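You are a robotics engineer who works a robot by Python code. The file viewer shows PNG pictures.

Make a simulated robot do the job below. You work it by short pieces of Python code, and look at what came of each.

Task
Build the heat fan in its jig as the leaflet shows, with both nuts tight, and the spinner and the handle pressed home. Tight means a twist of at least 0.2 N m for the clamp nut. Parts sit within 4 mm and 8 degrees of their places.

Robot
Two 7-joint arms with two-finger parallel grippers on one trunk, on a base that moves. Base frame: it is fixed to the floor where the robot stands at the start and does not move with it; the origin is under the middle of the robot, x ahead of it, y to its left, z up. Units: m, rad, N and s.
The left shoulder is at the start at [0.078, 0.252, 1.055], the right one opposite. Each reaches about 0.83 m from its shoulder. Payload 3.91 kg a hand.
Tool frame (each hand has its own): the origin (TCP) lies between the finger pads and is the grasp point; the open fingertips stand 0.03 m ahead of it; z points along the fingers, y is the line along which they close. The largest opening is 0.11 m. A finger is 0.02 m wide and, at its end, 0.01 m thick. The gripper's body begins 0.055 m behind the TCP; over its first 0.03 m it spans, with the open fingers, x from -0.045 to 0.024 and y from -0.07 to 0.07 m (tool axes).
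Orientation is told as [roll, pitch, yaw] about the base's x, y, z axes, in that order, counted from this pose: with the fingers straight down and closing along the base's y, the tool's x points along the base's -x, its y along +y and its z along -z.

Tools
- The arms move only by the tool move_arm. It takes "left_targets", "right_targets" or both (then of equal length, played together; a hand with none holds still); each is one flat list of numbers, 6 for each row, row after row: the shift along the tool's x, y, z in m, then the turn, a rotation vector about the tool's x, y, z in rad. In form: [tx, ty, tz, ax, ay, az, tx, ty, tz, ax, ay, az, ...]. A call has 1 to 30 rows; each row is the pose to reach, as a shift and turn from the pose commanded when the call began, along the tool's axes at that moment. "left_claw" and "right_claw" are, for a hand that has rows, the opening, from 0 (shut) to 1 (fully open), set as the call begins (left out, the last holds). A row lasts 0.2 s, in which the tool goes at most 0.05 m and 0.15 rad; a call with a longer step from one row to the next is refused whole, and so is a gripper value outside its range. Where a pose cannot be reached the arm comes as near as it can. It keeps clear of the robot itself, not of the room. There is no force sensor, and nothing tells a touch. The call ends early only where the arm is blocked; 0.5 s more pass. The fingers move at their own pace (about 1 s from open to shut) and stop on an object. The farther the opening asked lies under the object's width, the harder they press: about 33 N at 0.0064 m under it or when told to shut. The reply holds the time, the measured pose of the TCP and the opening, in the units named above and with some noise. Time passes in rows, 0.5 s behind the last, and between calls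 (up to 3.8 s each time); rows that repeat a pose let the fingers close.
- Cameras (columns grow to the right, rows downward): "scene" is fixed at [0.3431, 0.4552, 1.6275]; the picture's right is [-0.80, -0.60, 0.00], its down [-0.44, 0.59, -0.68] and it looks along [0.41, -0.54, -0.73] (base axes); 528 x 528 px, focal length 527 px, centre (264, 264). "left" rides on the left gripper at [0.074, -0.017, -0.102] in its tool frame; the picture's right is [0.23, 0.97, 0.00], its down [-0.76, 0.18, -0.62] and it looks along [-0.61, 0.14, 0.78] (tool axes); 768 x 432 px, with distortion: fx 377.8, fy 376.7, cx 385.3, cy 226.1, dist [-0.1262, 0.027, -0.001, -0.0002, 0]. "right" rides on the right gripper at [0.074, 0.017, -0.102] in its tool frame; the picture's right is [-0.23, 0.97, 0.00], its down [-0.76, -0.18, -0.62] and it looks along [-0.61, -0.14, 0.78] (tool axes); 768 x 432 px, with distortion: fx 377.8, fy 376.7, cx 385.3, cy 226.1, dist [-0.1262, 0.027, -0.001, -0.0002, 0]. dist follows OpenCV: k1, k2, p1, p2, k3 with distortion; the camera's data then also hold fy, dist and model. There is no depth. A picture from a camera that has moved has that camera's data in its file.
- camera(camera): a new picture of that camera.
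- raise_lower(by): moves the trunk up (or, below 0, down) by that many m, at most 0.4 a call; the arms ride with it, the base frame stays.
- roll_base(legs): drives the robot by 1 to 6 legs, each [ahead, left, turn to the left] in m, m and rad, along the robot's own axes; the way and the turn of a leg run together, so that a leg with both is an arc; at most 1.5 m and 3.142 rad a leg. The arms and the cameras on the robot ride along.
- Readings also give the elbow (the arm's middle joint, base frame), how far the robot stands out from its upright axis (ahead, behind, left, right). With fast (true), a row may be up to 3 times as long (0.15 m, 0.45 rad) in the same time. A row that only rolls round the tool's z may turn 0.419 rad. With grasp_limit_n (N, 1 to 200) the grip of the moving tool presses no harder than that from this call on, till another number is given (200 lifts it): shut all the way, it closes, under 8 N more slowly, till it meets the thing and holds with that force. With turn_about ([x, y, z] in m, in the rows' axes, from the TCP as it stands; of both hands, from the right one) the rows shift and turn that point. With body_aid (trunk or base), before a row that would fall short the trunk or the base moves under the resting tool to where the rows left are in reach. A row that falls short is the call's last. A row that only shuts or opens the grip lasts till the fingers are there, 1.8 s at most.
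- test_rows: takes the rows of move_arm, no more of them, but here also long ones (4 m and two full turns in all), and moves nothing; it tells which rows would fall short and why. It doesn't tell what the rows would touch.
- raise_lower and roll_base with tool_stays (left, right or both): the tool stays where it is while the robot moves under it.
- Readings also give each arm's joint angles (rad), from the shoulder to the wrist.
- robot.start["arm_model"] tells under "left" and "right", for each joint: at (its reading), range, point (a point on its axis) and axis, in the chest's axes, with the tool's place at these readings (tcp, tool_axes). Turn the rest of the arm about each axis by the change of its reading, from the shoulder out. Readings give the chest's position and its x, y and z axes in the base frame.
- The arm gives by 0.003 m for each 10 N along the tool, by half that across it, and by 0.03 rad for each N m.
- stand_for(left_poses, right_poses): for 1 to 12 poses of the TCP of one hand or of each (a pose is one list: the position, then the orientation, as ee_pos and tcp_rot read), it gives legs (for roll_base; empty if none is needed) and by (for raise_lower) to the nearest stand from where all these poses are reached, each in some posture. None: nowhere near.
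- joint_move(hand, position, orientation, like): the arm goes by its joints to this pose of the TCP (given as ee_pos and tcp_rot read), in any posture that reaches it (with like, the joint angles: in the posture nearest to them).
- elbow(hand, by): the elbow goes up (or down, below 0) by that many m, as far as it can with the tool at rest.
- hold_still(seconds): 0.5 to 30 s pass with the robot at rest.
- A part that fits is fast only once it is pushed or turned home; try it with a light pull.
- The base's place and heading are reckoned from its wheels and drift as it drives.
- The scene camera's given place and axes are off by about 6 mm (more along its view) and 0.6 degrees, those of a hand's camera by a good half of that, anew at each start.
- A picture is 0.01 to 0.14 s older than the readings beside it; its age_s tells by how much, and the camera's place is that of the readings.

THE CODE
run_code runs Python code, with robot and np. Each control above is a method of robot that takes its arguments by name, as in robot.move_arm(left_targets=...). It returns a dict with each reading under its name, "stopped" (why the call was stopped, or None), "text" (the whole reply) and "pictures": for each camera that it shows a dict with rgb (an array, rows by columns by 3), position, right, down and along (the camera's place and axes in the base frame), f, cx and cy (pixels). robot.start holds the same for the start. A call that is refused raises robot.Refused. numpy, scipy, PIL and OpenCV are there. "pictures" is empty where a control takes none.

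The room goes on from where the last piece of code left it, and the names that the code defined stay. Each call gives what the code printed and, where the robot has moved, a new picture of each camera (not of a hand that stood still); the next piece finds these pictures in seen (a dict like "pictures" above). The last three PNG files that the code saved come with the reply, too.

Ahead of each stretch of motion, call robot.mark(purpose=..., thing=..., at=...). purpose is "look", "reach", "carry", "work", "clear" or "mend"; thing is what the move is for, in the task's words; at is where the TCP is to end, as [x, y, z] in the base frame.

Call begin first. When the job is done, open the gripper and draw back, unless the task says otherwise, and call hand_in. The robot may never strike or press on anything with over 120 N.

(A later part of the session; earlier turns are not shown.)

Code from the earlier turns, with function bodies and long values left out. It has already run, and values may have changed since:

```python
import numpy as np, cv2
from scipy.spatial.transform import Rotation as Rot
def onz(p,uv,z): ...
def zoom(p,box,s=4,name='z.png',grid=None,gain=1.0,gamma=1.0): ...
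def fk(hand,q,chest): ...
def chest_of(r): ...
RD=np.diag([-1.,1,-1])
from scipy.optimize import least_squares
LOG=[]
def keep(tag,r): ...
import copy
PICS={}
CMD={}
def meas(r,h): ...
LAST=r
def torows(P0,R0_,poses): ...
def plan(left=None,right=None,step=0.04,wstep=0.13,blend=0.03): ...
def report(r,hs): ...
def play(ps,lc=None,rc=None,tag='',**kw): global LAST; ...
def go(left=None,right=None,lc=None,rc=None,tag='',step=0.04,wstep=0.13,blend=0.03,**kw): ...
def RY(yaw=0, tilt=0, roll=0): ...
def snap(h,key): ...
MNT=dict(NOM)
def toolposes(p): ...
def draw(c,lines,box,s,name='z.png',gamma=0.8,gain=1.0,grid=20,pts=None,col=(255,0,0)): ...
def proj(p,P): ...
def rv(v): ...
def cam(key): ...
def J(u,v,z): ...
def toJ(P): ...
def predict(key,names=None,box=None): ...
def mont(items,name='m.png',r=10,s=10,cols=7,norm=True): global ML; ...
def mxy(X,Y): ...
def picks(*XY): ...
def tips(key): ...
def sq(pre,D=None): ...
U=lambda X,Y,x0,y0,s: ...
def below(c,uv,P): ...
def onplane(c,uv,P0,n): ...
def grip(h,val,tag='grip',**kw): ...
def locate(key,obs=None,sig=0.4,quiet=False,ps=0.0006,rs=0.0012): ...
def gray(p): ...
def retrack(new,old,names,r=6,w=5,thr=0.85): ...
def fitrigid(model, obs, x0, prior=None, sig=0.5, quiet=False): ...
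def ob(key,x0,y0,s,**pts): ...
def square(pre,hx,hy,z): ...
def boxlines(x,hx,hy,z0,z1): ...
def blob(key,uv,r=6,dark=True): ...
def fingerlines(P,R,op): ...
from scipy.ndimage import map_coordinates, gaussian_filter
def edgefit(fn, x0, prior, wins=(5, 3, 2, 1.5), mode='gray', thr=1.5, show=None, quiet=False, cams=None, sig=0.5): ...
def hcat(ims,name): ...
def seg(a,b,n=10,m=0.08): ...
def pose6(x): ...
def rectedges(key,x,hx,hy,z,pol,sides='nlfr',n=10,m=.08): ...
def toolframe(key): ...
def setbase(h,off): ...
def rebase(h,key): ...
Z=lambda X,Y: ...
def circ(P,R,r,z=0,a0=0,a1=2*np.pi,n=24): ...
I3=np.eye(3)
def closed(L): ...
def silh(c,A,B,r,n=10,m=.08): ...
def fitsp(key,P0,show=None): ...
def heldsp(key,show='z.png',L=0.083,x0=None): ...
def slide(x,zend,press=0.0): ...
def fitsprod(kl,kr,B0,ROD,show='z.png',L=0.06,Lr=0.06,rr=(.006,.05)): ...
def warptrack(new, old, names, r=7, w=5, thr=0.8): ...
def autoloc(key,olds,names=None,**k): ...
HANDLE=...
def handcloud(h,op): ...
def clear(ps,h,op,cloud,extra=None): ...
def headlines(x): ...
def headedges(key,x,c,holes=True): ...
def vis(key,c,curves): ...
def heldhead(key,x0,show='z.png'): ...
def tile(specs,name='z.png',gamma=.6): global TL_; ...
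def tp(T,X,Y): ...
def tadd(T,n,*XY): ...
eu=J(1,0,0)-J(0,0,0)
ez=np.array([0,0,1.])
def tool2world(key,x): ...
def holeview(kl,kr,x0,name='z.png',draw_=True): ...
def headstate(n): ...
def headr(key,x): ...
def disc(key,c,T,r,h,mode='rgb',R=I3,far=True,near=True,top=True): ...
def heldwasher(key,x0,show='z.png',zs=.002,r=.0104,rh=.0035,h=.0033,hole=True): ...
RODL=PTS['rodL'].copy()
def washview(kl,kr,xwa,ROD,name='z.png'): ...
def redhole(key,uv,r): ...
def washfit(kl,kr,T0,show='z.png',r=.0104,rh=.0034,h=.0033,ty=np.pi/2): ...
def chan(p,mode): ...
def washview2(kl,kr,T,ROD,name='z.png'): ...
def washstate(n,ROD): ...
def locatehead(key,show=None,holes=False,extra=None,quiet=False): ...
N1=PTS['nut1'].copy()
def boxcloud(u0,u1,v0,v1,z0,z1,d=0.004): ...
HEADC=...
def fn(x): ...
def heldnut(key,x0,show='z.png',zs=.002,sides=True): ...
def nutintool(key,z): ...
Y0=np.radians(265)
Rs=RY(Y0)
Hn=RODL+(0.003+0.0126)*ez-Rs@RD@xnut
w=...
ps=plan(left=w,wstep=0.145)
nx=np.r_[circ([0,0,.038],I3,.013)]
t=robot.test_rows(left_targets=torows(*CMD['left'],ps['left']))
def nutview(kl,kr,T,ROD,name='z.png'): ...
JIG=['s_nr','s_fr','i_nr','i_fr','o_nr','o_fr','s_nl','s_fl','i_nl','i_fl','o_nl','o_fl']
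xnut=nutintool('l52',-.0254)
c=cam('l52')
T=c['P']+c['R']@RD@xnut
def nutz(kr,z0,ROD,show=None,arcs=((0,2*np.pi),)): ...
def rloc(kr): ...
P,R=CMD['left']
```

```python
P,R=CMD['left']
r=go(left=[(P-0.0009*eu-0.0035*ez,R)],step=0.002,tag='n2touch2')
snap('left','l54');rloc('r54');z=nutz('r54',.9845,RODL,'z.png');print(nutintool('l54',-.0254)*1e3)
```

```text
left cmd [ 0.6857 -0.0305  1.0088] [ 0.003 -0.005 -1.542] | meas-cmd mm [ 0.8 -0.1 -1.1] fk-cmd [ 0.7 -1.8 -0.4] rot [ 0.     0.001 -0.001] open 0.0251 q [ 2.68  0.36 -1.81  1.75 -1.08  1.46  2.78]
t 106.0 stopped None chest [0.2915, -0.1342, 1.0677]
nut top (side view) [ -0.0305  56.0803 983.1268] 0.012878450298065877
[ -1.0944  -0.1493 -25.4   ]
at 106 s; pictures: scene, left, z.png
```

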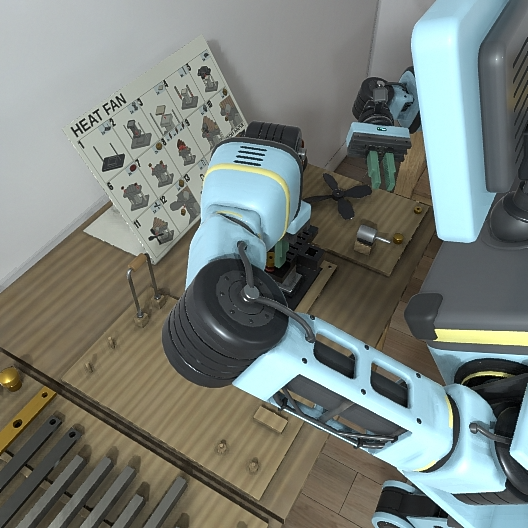

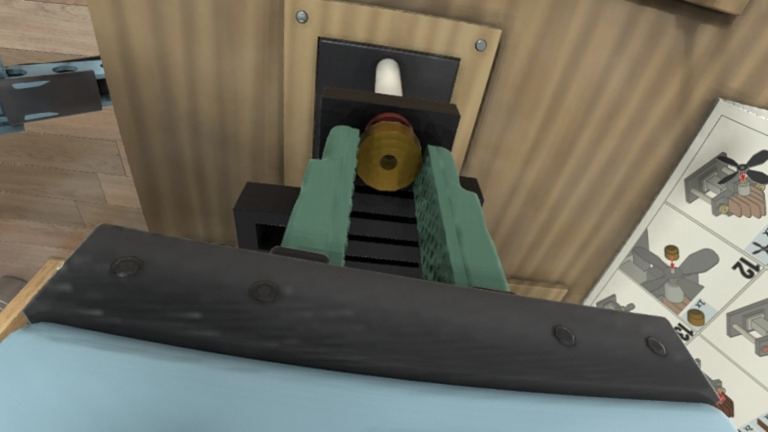

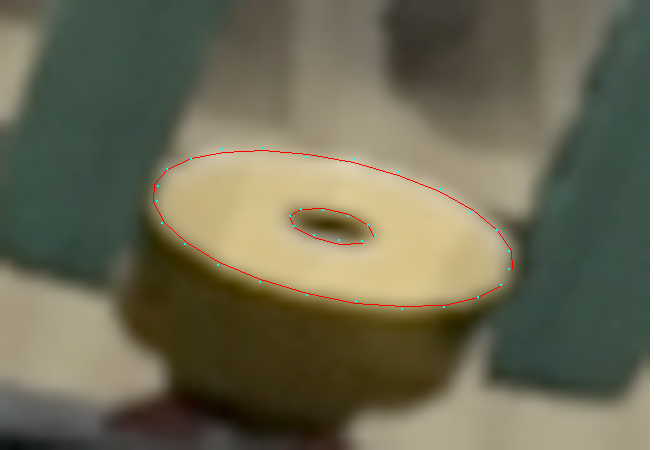

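```python
P,R=CMD['left']
r=go(left=[(P-0.004*ez,R)],step=0.002,tag='n2touch3')
snap('left','l55');rloc('r55');z=nutz('r55',.981,RODL,'z.png');print(nutintool('l55',-.0254)*1e3)
```

```text
left cmd [ 0.6857 -0.0305  1.0048] [ 0.003 -0.005 -1.542] | meas-cmd mm [-0.1 -0.8  2. ] fk-cmd [ 0.4 -2.2  2.4] rot [ 0.    -0.001 -0.001] open 0.0248 q [ 2.68  0.36 -1.81  1.75 -1.08  1.46  2.78]
t 106.6 stopped None chest [0.2912, -0.1342, 1.0678]
nut top (side view) [  0.0986  56.0689 982.002 ] 0.012941769816876506
[ -1.1419  -0.1606 -25.4   ]
at 107 s; pictures: scene, z.png
```

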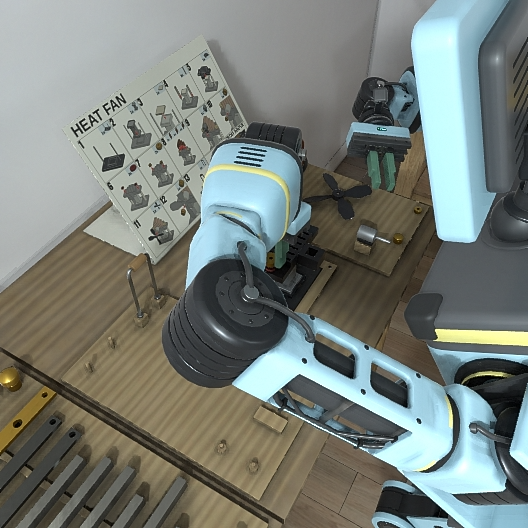

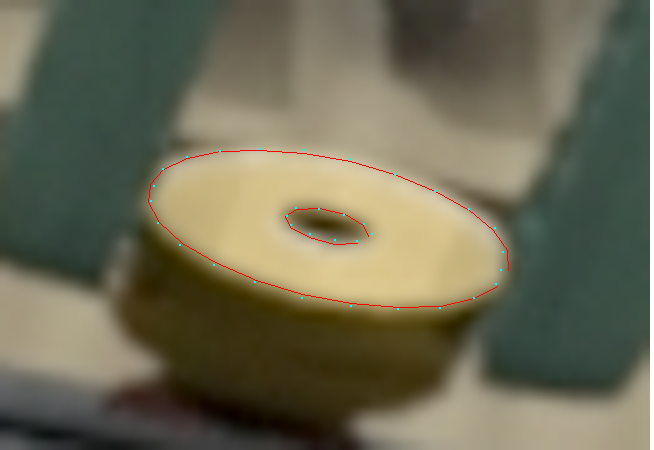

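```python
def roll(h,ang,dz=0.0,about=(0,0,0),rate=0.36,claw=None,tag='roll',**kw):
    # ang>0: clockwise seen from above; about: point in tool axes; dz: advance along the fingers
    global LAST
    n=int(np.ceil(abs(ang)/rate));P,R=CMD[h];a=np.array(about,float)
    rows=[float(v) for i in range(1,n+1) for v in(0,0,dz*i/n,0,0,ang*i/n)]
    k={h+'_targets':rows}
    if claw is not None:k[h+'_claw']=claw
    if np.any(a):k['turn_about']=a.tolist()
    r=robot.move_arm(**k,**kw);Z=rv([0,0,ang])
    CMD[h]=(P+R@(a+[0,0,dz]-Z@a),R@Z);LAST=r;r['cmd']=copy.deepcopy(CMD);keep(tag,r)
    if r['stopped']:print('STOPPED',r['text'])
    report(r,[h]);return r
robot.mark(purpose='work',thing='nut',at=[RODL[0],RODL[1],1.002])
nut_tool=RD@np.array([-.0011,-.00015,0])
try:
    r=roll('left',np.pi,0,nut_tool,tag='n2turn1')
except robot.Refused as e:
    print('refused',e)
snap('left','l56');rloc('r56');z=nutz('r56',.981,RODL,'z.png');print(nutintool('l56',-.0254)*1e3)
```

```text
left cmd [ 0.6854 -0.0283  1.0048] [-0.003  0.005  1.6  ] | meas-cmd mm [-0.1  0.8  0.6] fk-cmd [ 0.7 -0.3  2.2] rot [0.001 0.    0.002] open 0.0248 q [ 2.38  0.39 -1.46  1.76 -1.31  1.72 -0.26]
t 108.9 stopped None chest [0.2903, -0.1328, 1.0718]
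nut top (side view) [  0.196   56.0571 981.7721] 0.012885371186060172
[ -0.8369  -0.096  -25.4   ]
at 109 s; pictures: scene, left, z.png
```

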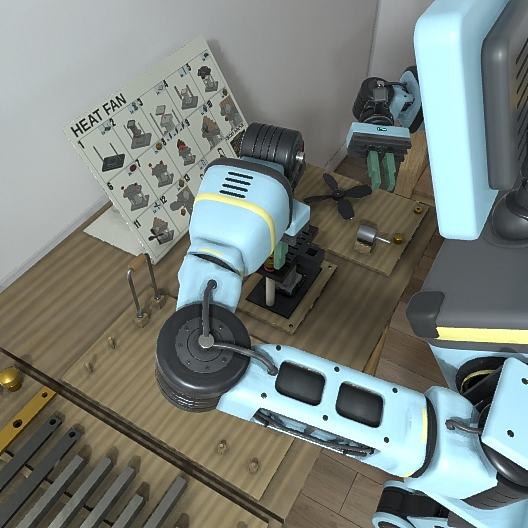

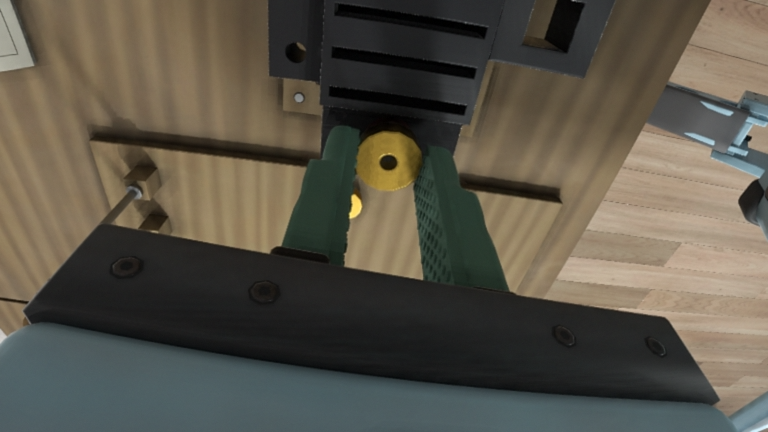

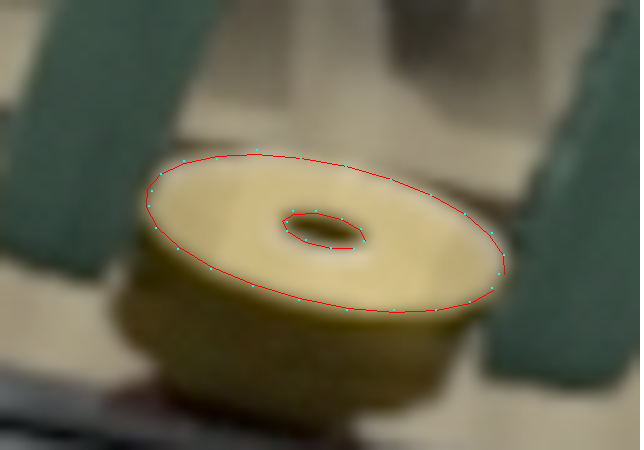

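```python
nut_tool=RD@np.array([-.00085,-.0001,0])
r=roll('left',2.55,0,nut_tool,rate=0.41,tag='n2turn2')
snap('left','l57');rloc('r57');print(nutintool('l57',-.0254)*1e3)
def shift(ka,kb,uv,r=8,w=4):
    a,b=gray(PICS[ka]),gray(PICS[kb]);T=cv2.getRectSubPix(a,(2*r+1,2*r+1),tuple(map(float,uv)));S=cv2.getRectSubPix(b,(2*(r+w)+1,)*2,tuple(map(float,uv)))
    m=cv2.matchTemplate(S,T,cv2.TM_CCOEFF_NORMED);_,v,_,(x,y)=cv2.minMaxLoc(m);x=min(max(x,1),2*w-1);y=min(max(y,1),2*w-1)
    return np.array([x-w+0.5*(m[y,x-1]-m[y,x+1])/(m[y,x-1]-2*v+m[y,x+1]),y-w+0.5*(m[y-1,x]-m[y+1,x])/(m[y-1,x]-2*v+m[y+1,x])]),round(v,2)
hcat([zoom(PICS[k],(620,20,700,100),6,None,grid=20,gamma=.7) for k in('r55','r56','r57')],'z.png')
print(shift('r55','r56',(661,49)),shift('r55','r56',(618,72)),shift('r55','r57',(618,72)))
```

```text
left cmd [ 0.6861 -0.0298  1.0048] [-0.    -0.006 -0.95 ] | meas-cmd mm [ 1.7  0.4 -0.1] fk-cmd [ 1.3 -0.1  1.2] rot [0.003 0.003 0.   ] open 0.0247 q [ 2.32  0.37 -1.38  1.75 -1.36  1.78 -2.79]
t 110.8 stopped None chest [0.2903, -0.1327, 1.0718]
[ -0.8684  -0.0843 -25.4   ]
(array([-0.8538,  0.3083], dtype=float32), 0.94) (array([-0.0918, -0.3303], dtype=float32), 0.84) (array([ 0.2022, -0.2686], dtype=float32), 0.9)
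at 111 s; pictures: scene, left, z.png
```

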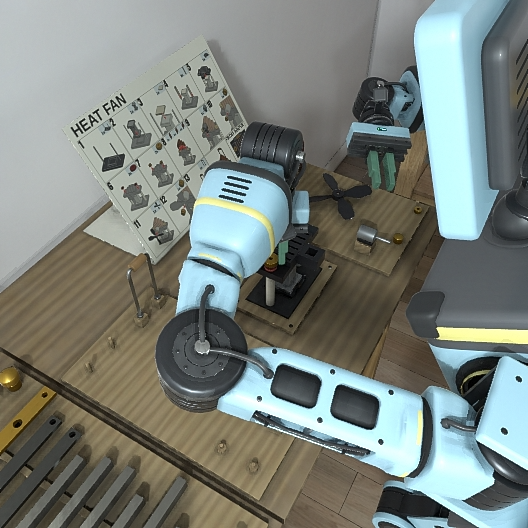

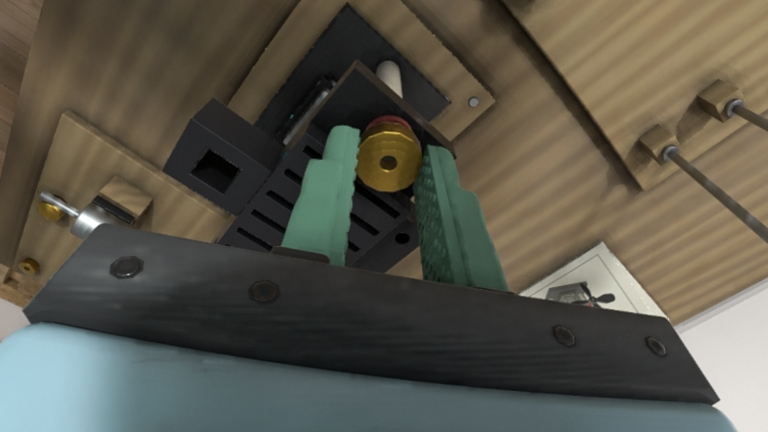

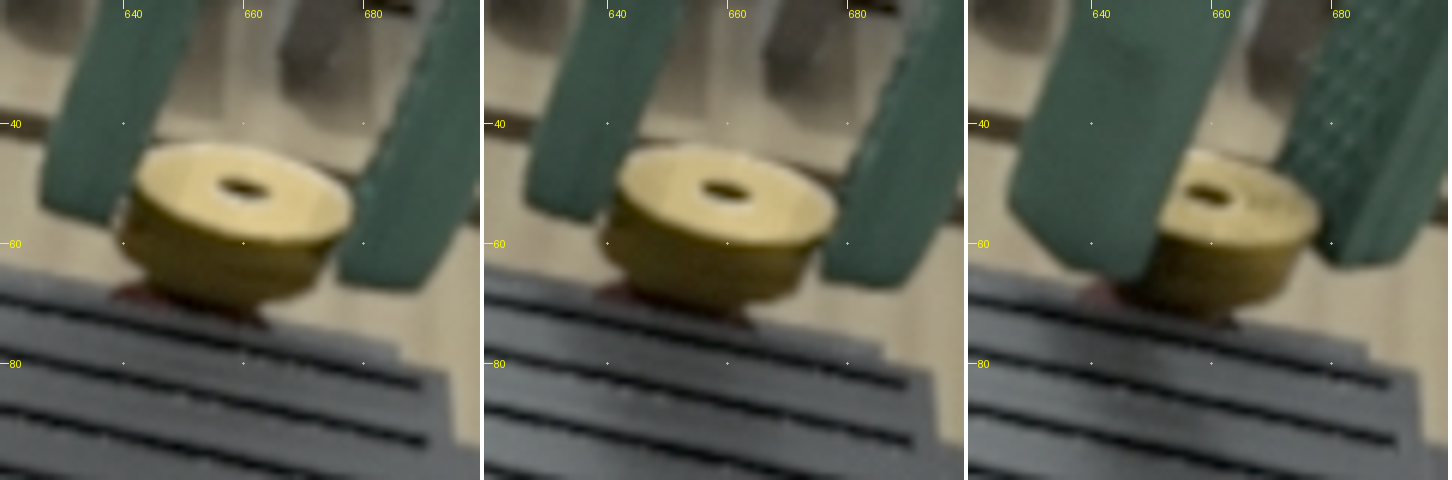

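```python
def stroke(h,ang,claw,dz=0.0,pre=(0,0,0),rate=0.41,tag='stroke',about=None,**kw):
    global LAST
    n=int(np.ceil(abs(ang)/rate));P,R=CMD[h];pre=np.array(pre,float)
    rows=[*pre,0,0,0]+[float(v) for i in range(1,n+1) for v in(pre[0],pre[1],pre[2]+dz*i/n,0,0,ang*i/n)]
    k={h+'_targets':[float(v) for v in rows],h+'_claw':claw};a=np.zeros(3)
    if about is not None: a=np.array(about,float);k['turn_about']=a.tolist()
    r=robot.move_arm(**k,**kw);Z=rv([0,0,ang])
    CMD[h]=(P+R@(a+pre+[0,0,dz]-Z@a),R@Z);LAST=r;r['cmd']=copy.deepcopy(CMD);keep(tag,r)
    if r['stopped']:print('STOPPED',r['text'])
    report(r,[h]);return r
SW=5.69
r=stroke('left',-SW,0.34,pre=nut_tool,tag='back')
snap('left','l58');rloc('r58');z=nutz('r58',.981,RODL)
c=cam('l58');off=nutintool('l58',z-c['P'][2]);print('nut in tool',off*1e3)
```

```text
left cmd [ 0.6855 -0.0291  1.0048] [ 0.003 -0.005 -1.544] | meas-cmd mm [ 1.3 -1.1  0.7] fk-cmd [-0.  -0.3 -1.2] rot [ 0.005 -0.     0.005] open 0.0376 q [ 2.86  0.3  -2.05  1.76 -0.91  1.28  2.67]
t 114.4 stopped None chest [0.2905, -0.1326, 1.0678]
nut top (side view) [  0.0622  56.0669 980.8319] 0.013024418037383927
nut in tool [ -0.0978   0.4093 -23.6852]
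at 114 s; pictures: scene, left
```

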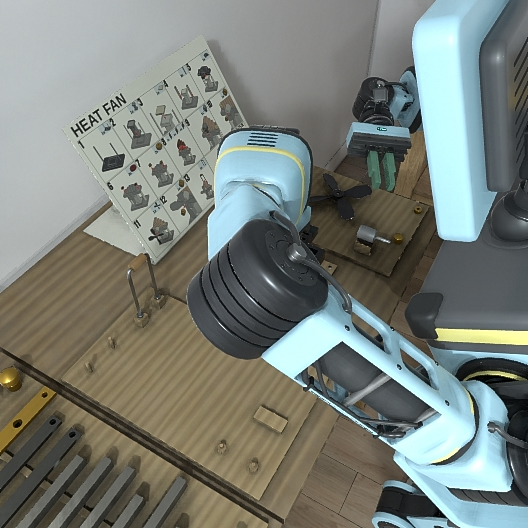

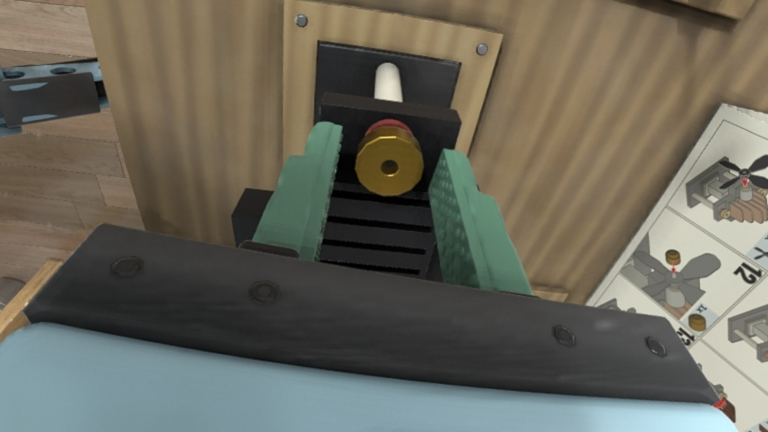

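```python
NK=[59]
def nutcheck(z0,ROD):
    n=NK[0];NK[0]+=1;snap('left','l%d'%n);rloc('r%d'%n);z=nutz('r%d'%n,z0,ROD);c=cam('l%d'%n)
    off=nutintool('l%d'%n,z-c['P'][2]);print('  nut in tool',off*1e3);return z,off
r=stroke('left',SW,0.0,dz=0.0011,tag='turn')
r=stroke('left',-SW,0.34,tag='back');z,off=nutcheck(.9797,RODL)
if z>0.9785:
    r=stroke('left',SW,0.0,dz=0.0011,tag='turn')
    snap('left','la');rloc('ra')
    hcat([zoom(PICS[k],(620,20,700,100),6,None,grid=20,gamma=.7) for k in('r57','ra')],'z.png')
```

```text
left cmd [ 0.6855 -0.0291  1.0037] [-0.    -0.006 -0.95 ] | meas-cmd mm [ 0.6 -0.2 -0.3] fk-cmd [ 1.4  0.2 -0.6] rot [ 0.002  0.006 -0.004] open 0.0235 q [ 2.35  0.38 -1.4   1.75 -1.33  1.77 -2.8 ]
t 118.5 stopped None chest [0.2921, -0.1323, 1.0637]
left cmd [ 0.6855 -0.0291  1.0037] [ 0.003 -0.005 -1.544] | meas-cmd mm [ 1.4 -0.5 -1.3] fk-cmd [ 1.7 -1.8 -1. ] rot [0.006 0.006 0.007] open 0.0374 q [ 2.9   0.29 -2.07  1.75 -0.87  1.27  2.65]
t 122.1 stopped None chest [0.292, -0.1332, 1.0624]
nut top (side view) [  0.1858  56.0515 980.0198] 0.013039990274223376
  nut in tool [ -0.863  -0.352 -22.81 ]
left cmd [ 0.6855 -0.0291  1.0026] [-0.    -0.006 -0.95 ] | meas-cmd mm [ 1.8 -0.7 -0.5] fk-cmd [ 1.3 -1.5 -0.6] rot [ 0.005 -0.001 -0.001] open 0.0233 q [ 2.33  0.37 -1.38  1.75 -1.35  1.78 -2.79]
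t 126.3 stopped None chest [0.2914, -0.1329, 1.0639]
at 126 s; pictures: scene, left, z.png
```

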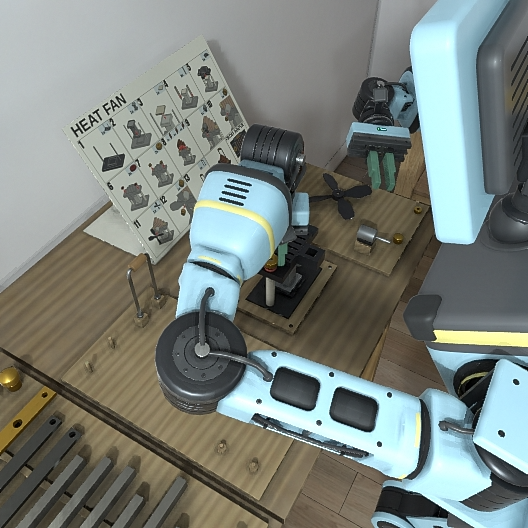

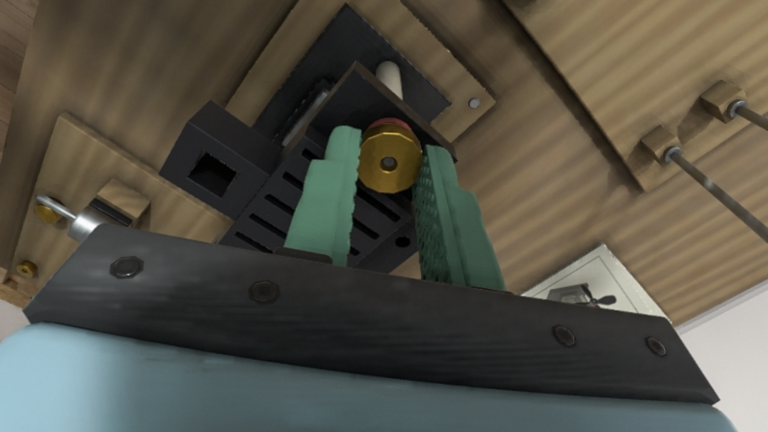

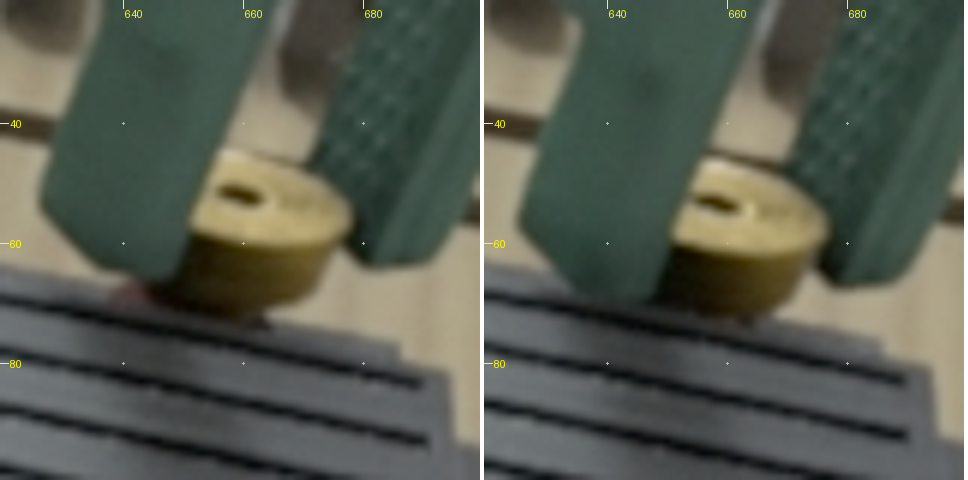

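```python
r=stroke('left',-SW,0.34,pre=(0,0,-0.0014),tag='back');z,off=nutcheck(.9791,RODL)
r=stroke('left',SW,0.0,dz=0.0008,tag='turn')
snap('left','lb');rloc('rb')
hcat([zoom(PICS[k],(620,20,700,100),6,None,grid=20,gamma=.7) for k in('ra','rb')],'z.png')
```

```text
left cmd [ 0.6855 -0.0291  1.004 ] [ 0.003 -0.005 -1.544] | meas-cmd mm [ 0.4 -0.8 -0.9] fk-cmd [ 0.9 -0.6 -1. ] rot [ 0.003 -0.003  0.004] open 0.0372 q [ 2.84  0.31 -2.01  1.75 -0.93  1.31  2.69]
t 129.7 stopped None chest [0.2914, -0.1327, 1.0641]
nut top (side view) [ -0.1642  56.0983 979.3838] 0.013065359170639229
  nut in tool [ -0.9639  -0.7101 -23.8359]
left cmd [ 0.6855 -0.0291  1.0032] [-0.    -0.006 -0.95 ] | meas-cmd mm [ 1.9 -0.2 -0.9] fk-cmd [ 1.3  0.  -1.5] rot [ 0.001  0.002 -0.001] open 0.0232 q [ 2.32  0.37 -1.38  1.75 -1.35  1.78 -2.79]
t 133.9 stopped None chest [0.2911, -0.1321, 1.0659]
at 134 s; pictures: scene, z.png
```

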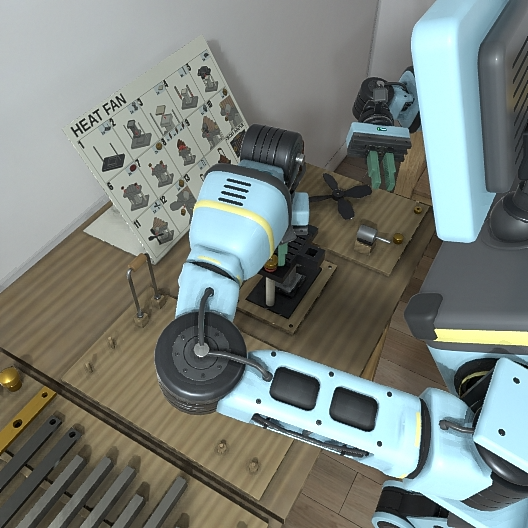

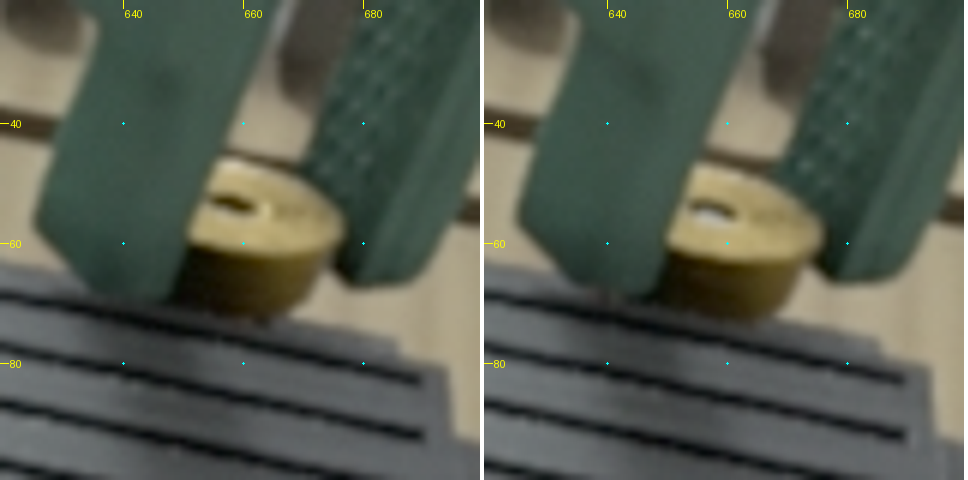

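```python
r=stroke('left',-SW,0.34,pre=(0,0,-0.0005),tag='back');z,off=nutcheck(.9784,RODL)
r=stroke('left',SW,0.0,dz=0.0007,tag='turn')
snap('left','lc');rloc('rc')
def twist(r,key=None,h='left'):
    Rc_=r['cmd'][h][1];Rs=[meas(r,h)[1],fk(h,r[h+'_joint angles'],chest_of(r))[1]]+([toolposes(PICS[key])[0][1]] if key else [])
    return np.round([Rot.from_matrix(R.T@Rc_).as_rotvec()[2] for R in Rs],4)
print([twist(x[1]).tolist() for x in LOG if x[0] in('turn','n2turn1','n2turn2')],twist(r,'lc'))
hcat([zoom(PICS[k],(620,20,700,100),6,None,grid=20,gamma=.7) for k in('rb','rc')]+[zoom(PICS['lc'],(340,110,440,200),5,None,gamma=.7)],'z.png')
```

```text
left cmd [ 0.6855 -0.0291  1.0037] [ 0.003 -0.005 -1.544] | meas-cmd mm [ 2.2  0.  -1.7] fk-cmd [ 1.4 -0.4 -2.1] rot [0.003 0.002 0.008] open 0.0375 q [ 2.88  0.29 -2.07  1.75 -0.89  1.27  2.66]
t 137.6 stopped None chest [0.2912, -0.133, 1.0648]
nut top (side view) [ -0.1979  56.1008 978.3529] 0.013041463680812194
  nut in tool [ -0.1951  -1.0882 -23.5725]
left cmd [ 0.6855 -0.0291  1.003 ] [-0.    -0.006 -0.95 ] | meas-cmd mm [ 1.9  0.2 -0.9] fk-cmd [ 1.  -0.5 -0.6] rot [0.003 0.002 0.002] open 0.0247 q [ 2.34  0.38 -1.39  1.75 -1.34  1.78 -2.79]
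t 141.9 stopped None chest [0.2912, -0.133, 1.065]
[[0.0024, 0.001], [0.0004, 0.0022], [-0.0036, -0.0027], [-0.0006, -0.0007], [-0.0006, 0.0006], [0.0024, 0.0014]] [0.0024 0.0014 0.0019]
at 142 s; pictures: scene, z.png
```

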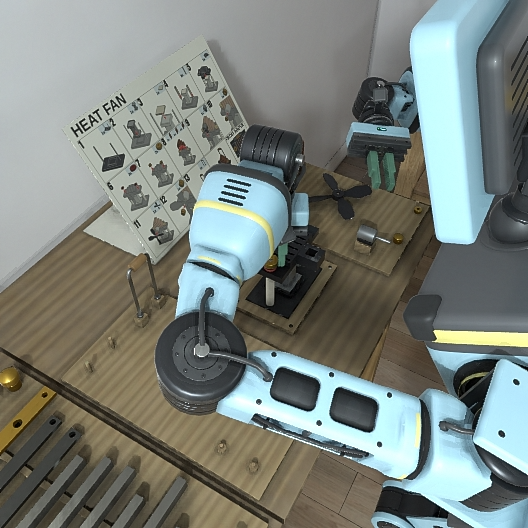

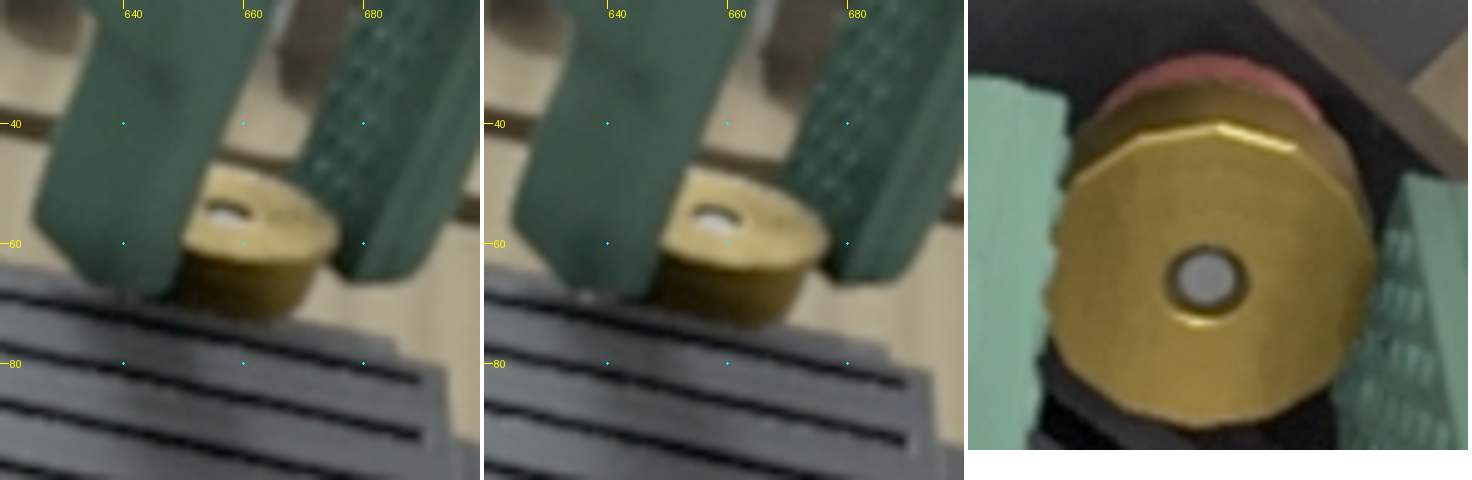

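```python
r=stroke('left',-SW,0.34,tag='back');z,off=nutcheck(.9775,RODL)
def facet(key,z=-.0245):
    c=toolframe(key);T=nutintool(key,z)
    def fn(x):
        V=circ(np.r_[x[:2],z],rv([0,0,x[2]]),x[3],n=12);o=[]
        for i in range(12):
            m=(V[i]+V[(i+1)%12])/2-np.r_[x[:2],z]
            o.append((key,seg(V[i],V[(i+1)%12],5,.15),0,'rgb'))
        return o
    best=None
    G=cv2.GaussianBlur(PICS[key]['rgb'].astype(np.float32),(0,0),.7);gx=cv2.Sobel(G,cv2.CV_32F,1,0);gy=cv2.Sobel(G,cv2.CV_32F,0,1);M=np.sqrt((gx**2+gy**2).sum(2))
    sc=[]
    for a in np.radians(np.arange(0,30,1.)):
        b=0
        for rr in(.0129,.0131,.0133,.0135):
            pts=np.concatenate([cv[1] for cv in fn([*T[:2],a,rr])]);pts=pts[np.abs(pts[:,1]-T[1])<.0095];uv=proj(c,pts);b=max(b,np.mean(np.sqrt(map_coordinates(M,[uv[:,1],uv[:,0]],order=1))))
        sc.append(b)
    return int(np.argmax(sc)),round(float(np.max(sc)/np.min(sc)),2)
print('facet before',facet('l%d'%(NK[0]-1)))
r=stroke('left',2.05,0.0,dz=0.0003,tag='turn');snap('left','ld');print(twist(r,'ld'),facet('ld'),r['left_opening']);tot=2.05
while np.mean(twist(r,'ld'))<0.007 and tot<5.2 and not r['stopped']:
    r=roll('left',0.6,0.0001,rate=0.3,tag='turn');tot+=0.6;snap('left','ld');print(round(tot,2),twist(r,'ld'),facet('ld'),r['left_opening'])
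rloc('rd')
hcat([zoom(PICS[k],(620,20,700,100),6,None,grid=20,gamma=.7) for k in('rc','rd')]+[zoom(PICS['ld'],(340,110,440,200),5,None,gamma=.7)],'z.png')
```

```text
left cmd [ 0.6855 -0.0291  1.003 ] [ 0.003 -0.005 -1.544] | meas-cmd mm [ 0.9 -0.4 -2.3] fk-cmd [ 1.7 -1.8 -2. ] rot [0.002 0.002 0.009] open 0.0376 q [ 2.88  0.29 -2.06  1.75 -0.89  1.28  2.66]
t 145.7 stopped None chest [0.2924, -0.1338, 1.063]
nut top (side view) [  0.4568  56.016  978.0161] 0.01309207704150245
  nut in tool [ -0.7666  -0.0812 -23.2885]
facet before (18, 1.04)
left cmd [ 0.6855 -0.0291  1.0027] [0.003 0.005 2.69 ] | meas-cmd mm [ 1.5  0.  -0.6] fk-cmd [-0.2  1.  -0.3] rot [0.006 0.005 0.002] open 0.0235 q [ 2.52  0.39 -1.61  1.75 -1.21  1.61  0.79]
t 148.2 stopped None chest [0.2904, -0.1313, 1.0652]
[0.0024 0.0013 0.0016] (8, 1.03) 0.0235
left cmd [ 0.6855 -0.0291  1.0026] [-0.     0.006  2.09 ] | meas-cmd mm [ 0.8  0.1 -0. ] fk-cmd [ 0.5  0.4 -1.1] rot [ 0.008  0.002 -0.003] open 0.0247 q [ 2.46  0.38 -1.54  1.75 -1.26  1.66  0.21]
t 149.3 stopped None chest [0.2905, -0.1314, 1.0652]
2.65 [-0.0026 -0.0005 -0.0038] (14, 1.04) 0.0247
left cmd [ 0.6855 -0.0291  1.0025] [-0.004  0.005  1.49 ] | meas-cmd mm [ 0.5  0.4 -0.1] fk-cmd [ 1.   1.7 -2.3] rot [0.005 0.003 0.003] open 0.0253 q [ 2.42  0.38 -1.49  1.75 -1.28  1.7  -0.37]
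t 150.3 stopped None chest [0.2916, -0.1307, 1.0633]
3.25 [0.0034 0.005  0.0037] (22, 1.03) 0.0253
left cmd [ 0.6855 -0.0291  1.0024] [-0.006  0.002  0.89 ] | meas-cmd mm [ 0.3  0.5 -0.2] fk-cmd [-0.7 -0.7 -0.8] rot [0.003 0.003 0.004] open 0.0245 q [ 2.37  0.38 -1.44  1.76 -1.32  1.74 -0.96]
t 151.3 stopped None chest [0.2896, -0.1328, 1.0674]
3.85 [ 0.0044  0.0027 -0.0001] (8, 1.03) 0.0245
left cmd [ 0.6855 -0.0291  1.0023] [-0.006 -0.002  0.29 ] | meas-cmd mm [ 0.6 -0.1 -0.5] fk-cmd [-0.9 -0.8 -0.8] rot [0.001 0.003 0.001] open 0.0234 q [ 2.32  0.38 -1.38  1.76 -1.35  1.78 -1.55]
t 152.4 stopped None chest [0.2896, -0.1328, 1.0674]
4.45 [0.0014 0.0013 0.0005] (14, 1.04) 0.0234
left cmd [ 0.6855 -0.0291  1.0022] [-0.004 -0.005 -0.31 ] | meas-cmd mm [ 0.6  0.1 -0.4] fk-cmd [ 1.8  1.4 -0.4] rot [0.003 0.006 0.005] open 0.0247 q [ 2.34  0.38 -1.41  1.75 -1.34  1.77 -2.15]
t 153.5 stopped None chest [0.2922, -0.1315, 1.067]
5.05 [0.0054 0.004  0.0026] (18, 1.04) 0.0247
left cmd [ 0.6855 -0.0291  1.0021] [-0.    -0.006 -0.91 ] | meas-cmd mm [ 0.9  0.1 -0.4] fk-cmd [ 0.8 -0.2 -0.7] rot [0.006 0.006 0.002] open 0.0247 q [ 2.34  0.37 -1.38  1.75 -1.34  1.8  -2.75]
t 154.5 stopped None chest [0.2921, -0.1326, 1.0613]
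5.65 [0.0024 0.0005 0.0003] (2, 1.03) 0.0247
at 155 s; pictures: scene, z.png
```

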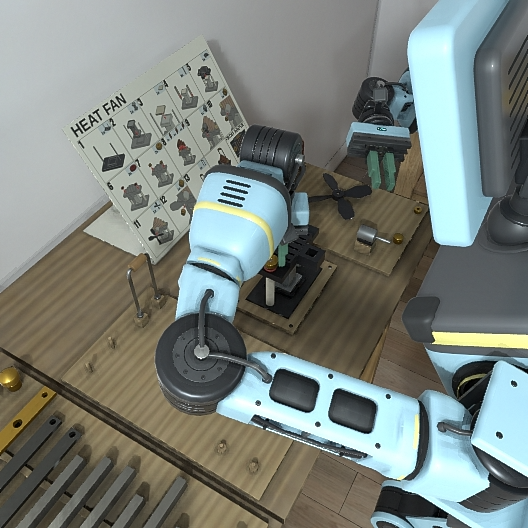

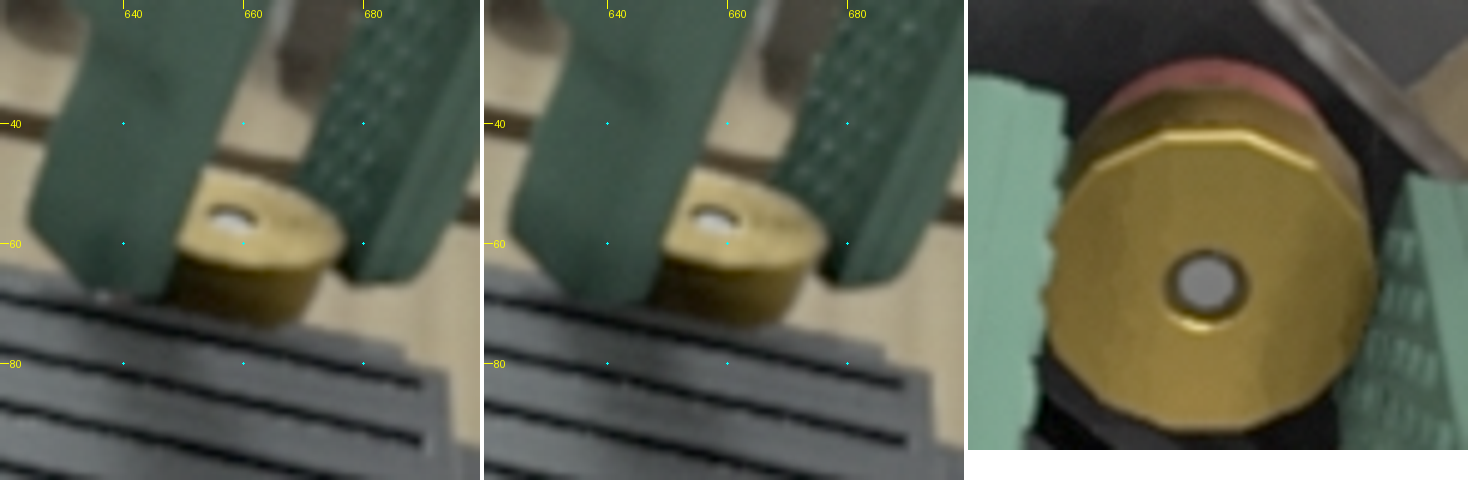

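```python
def relrot(ka,kb):
    a=gray(PICS[ka]).astype(np.uint8);b=gray(PICS[kb]).astype(np.uint8);m=np.zeros_like(a);m[:200,:270]=255;m[:210,520:]=255;m[:110,:]=255
    p=cv2.goodFeaturesToTrack(a,150,0.02,8,mask=m);q,st,er=cv2.calcOpticalFlowPyrLK(a,b,p,None,winSize=(15,15));ok=st.ravel()==1
    p=p[ok,0];q=q[ok,0];c=cam(ka);X=np.array([onz(c,u,0.86) for u in p]);t,M=MNT['left']
    def f(x):
        d=dict(c);R=c['R']@rv(x[3:]);C=R@M;d.update(position=c['P']+x[:3]+R@t,right=C[:,0],down=C[:,1],along=C[:,2]);return np.r_[(proj(d,X)-q).ravel()/.2,x/[.001,.001,.001,.003,.003,.02]]
    s=least_squares(f,np.zeros(6),x_scale=.001,loss='cauchy');return (s.x*1e3).round(2)
q0=LAST['left_joint angles']
r=grip('left',0.34);snap('left','le');print(relrot('ld','le'),np.array(r['left_joint angles'])-q0,twist(r,'le'))
```

```text
left cmd [ 0.6855 -0.0291  1.0021] [-0.    -0.006 -0.91 ] | meas-cmd mm [ 0.9  0.2 -0.4] fk-cmd [ 0.7 -0.2 -0.7] rot [0.006 0.006 0.002] open 0.0369 q [ 2.34  0.37 -1.38  1.75 -1.34  1.8  -2.75]
t 155.1 stopped None chest [0.292, -0.1326, 1.0613]
[-0.04  0.06 -0.18  0.18  0.07  0.29] [0. 0. 0. 0. 0. 0. 0.] [0.0024 0.0005 0.0002]
at 155 s; pictures: scene, left
```

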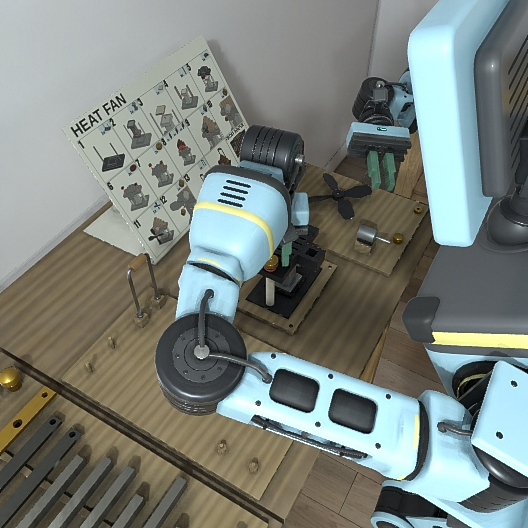

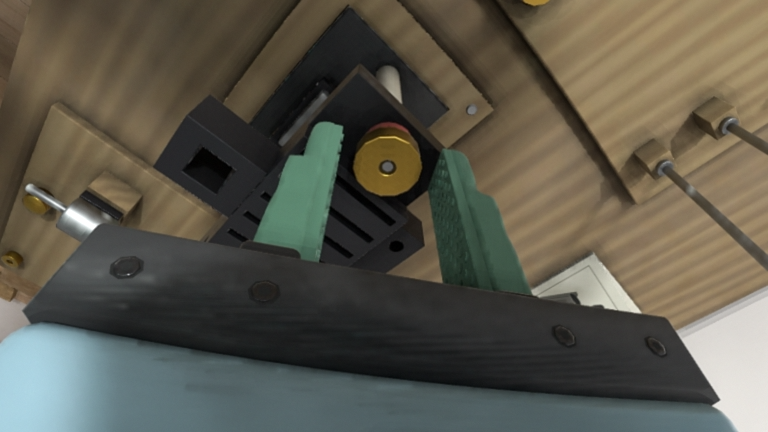

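```python
r=roll('left',-1.05,rate=0.36,tag='back')
r=stroke('left',1.05,0.0,rate=0.27,tag='turn',grasp_limit_n=200);snap('left','lf');print(twist(r,'lf'),r['left_opening'])
r=grip('left',0.34);snap('left','lg');print(relrot('lf','lg'),relrot('le','lg'))
hcat([zoom(PICS[k],(345,115,430,205),6,None,gamma=.7) for k in('le','lf','lg')],'z.png')
```

```text
left cmd [ 0.6855 -0.0291  1.0021] [-0.006 -0.003  0.14 ] | meas-cmd mm [ 0.7  0.2 -0.6] fk-cmd [ 1.   0.  -1.9] rot [0.002 0.004 0.003] open 0.0369 q [ 2.38  0.38 -1.44  1.75 -1.31  1.74 -1.71]
t 156.3 stopped None chest [0.2918, -0.1325, 1.0646]
left cmd [ 0.6855 -0.0291  1.0021] [-0.    -0.006 -0.91 ] | meas-cmd mm [ 1.   0.1 -0.3] fk-cmd [ 1.5 -0.1 -1.1] rot [ 0.006  0.004 -0.001] open 0.0235 q [ 2.32  0.37 -1.37  1.75 -1.35  1.8  -2.75]
t 157.9 stopped None chest [0.2919, -0.1325, 1.0643]
[-0.0006 -0.0002 -0.0023] 0.0235
left cmd [ 0.6855 -0.0291  1.0021] [-0.    -0.006 -0.91 ] | meas-cmd mm [ 0.9  0.  -0.4] fk-cmd [ 1.5 -0.2 -1.1] rot [ 0.006  0.004 -0.001] open 0.037 q [ 2.32  0.37 -1.37  1.75 -1.35  1.8  -2.75]
t 158.5 stopped None chest [0.2919, -0.1326, 1.0643]
[-0.26 -0.05 -0.2  -0.78 -1.37  1.5 ] [-0.54  0.15 -0.13 -3.03 -3.97  3.3 ]
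at 159 s; pictures: scene, z.png
```

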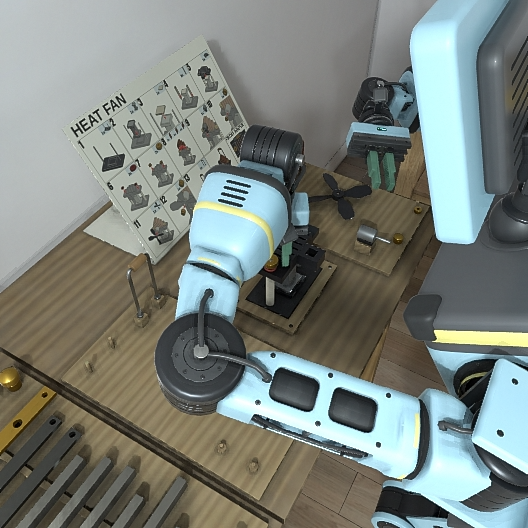

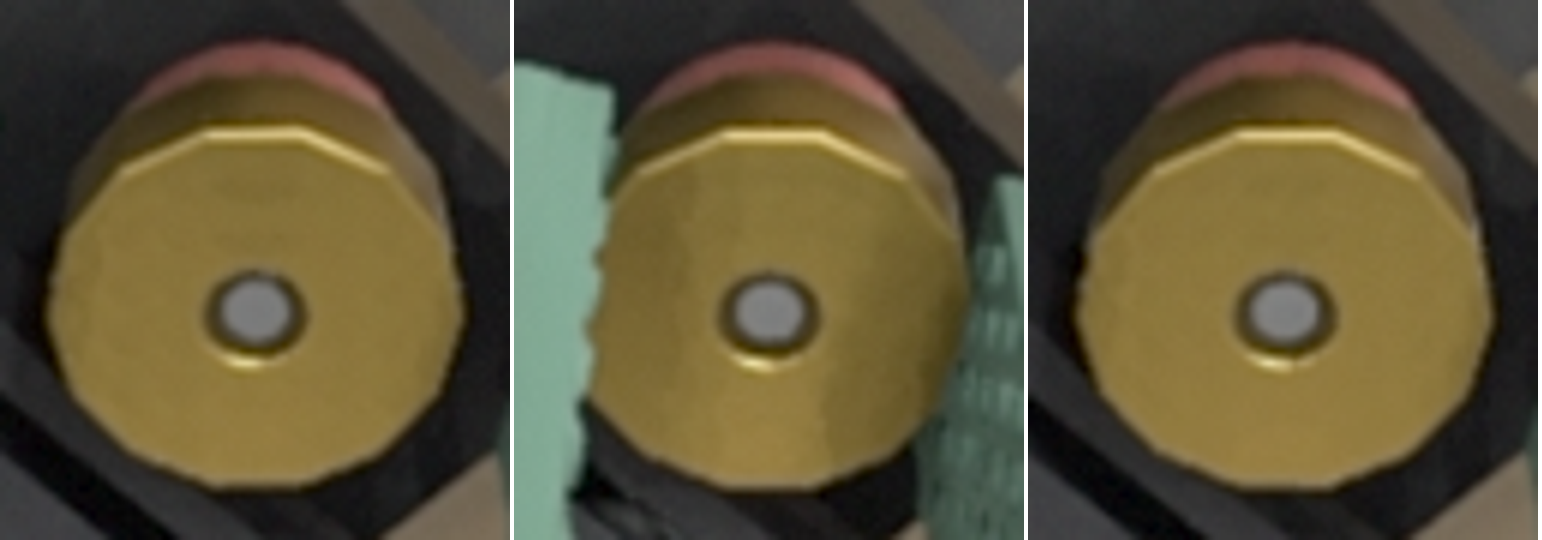

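```python
robot.mark(purpose='reach',thing='second nut',at=[N1[0],N1[1],0.898])
setbase('left',np.array([0.6,0.3,-0.5,-2,-1,0])*1e-3);P,R=CMD['left']
RYd=lambda d:RY(np.radians(d))
w=[(P+0.03*ez,RYd(-35),0.02,0.012),(J(0.008,0.10,1.04),RYd(70),0.03,0.02),(J(0.016,0.155,1.02),RYd(185),0.03,0.02),(N1+0.085*ez,RYd(262),0.03,0.01),(N1+0.048*ez,RYd(265),0.025)]
ps=plan(left=w,wstep=0.30)
NUTL=np.r_[circ(RODL*[1,1,0]+0.978*ez,I3,.013)]
print([(toJ(P)*1e3).round().tolist() for P,R in ps['left']],clear(ps,'left',.04,np.r_[HEADC,NUTL]),clear(ps,'left',.04,HANDLE))
t=robot.test_rows(left_targets=torows(*CMD['left'],ps['left']));print(t['text'])
```

```text
[[-0.0, 56.0, 1014.0], [-0.0, 58.0, 1028.0], [1.0, 64.0, 1033.0], [2.0, 71.0, 1035.0], [4.0, 79.0, 1036.0], [5.0, 86.0, 1037.0], [7.0, 93.0, 1038.0], [8.0, 101.0, 1037.0], [9.0, 108.0, 1036.0], [10.0, 116.0, 1034.0], [12.0, 125.0, 1031.0], [13.0, 133.0, 1028.0], [14.0, 141.0, 1025.0], [15.0, 148.0, 1020.0], [16.0, 153.0, 1013.0], [16.0, 155.0, 1002.0], [17.0, 155.0, 988.0], [17.0, 155.0, 975.0], [17.0, 155.0, 959.0], [17.0, 155.0, 934.0], [17.0, 155.0, 921.0]] [10, 21, 25, 26, 28, 29, 31, 37, 42, 42, 39, 40, 44, 51, 53, 55, 56, 62, 55, 44, 42] [147, 145, 148, 158, 170, 164, 145, 132, 131, 134, 127, 129, 136, 134, 127, 121, 109, 92, 86, 86, 87]
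left hand would fall short: row 11, 12, 13, 14, 15, 16, 17, 18, 19, 20, 21 (row 11: joint 6, 7 at its end (1 is at the shoulder); short by 0.006 m and 2.95 rad; another posture of the arm reaches the last pose; with body_aid the robot looks for a place from which the rows are in reach)
at 159 s; pictures: scene
```

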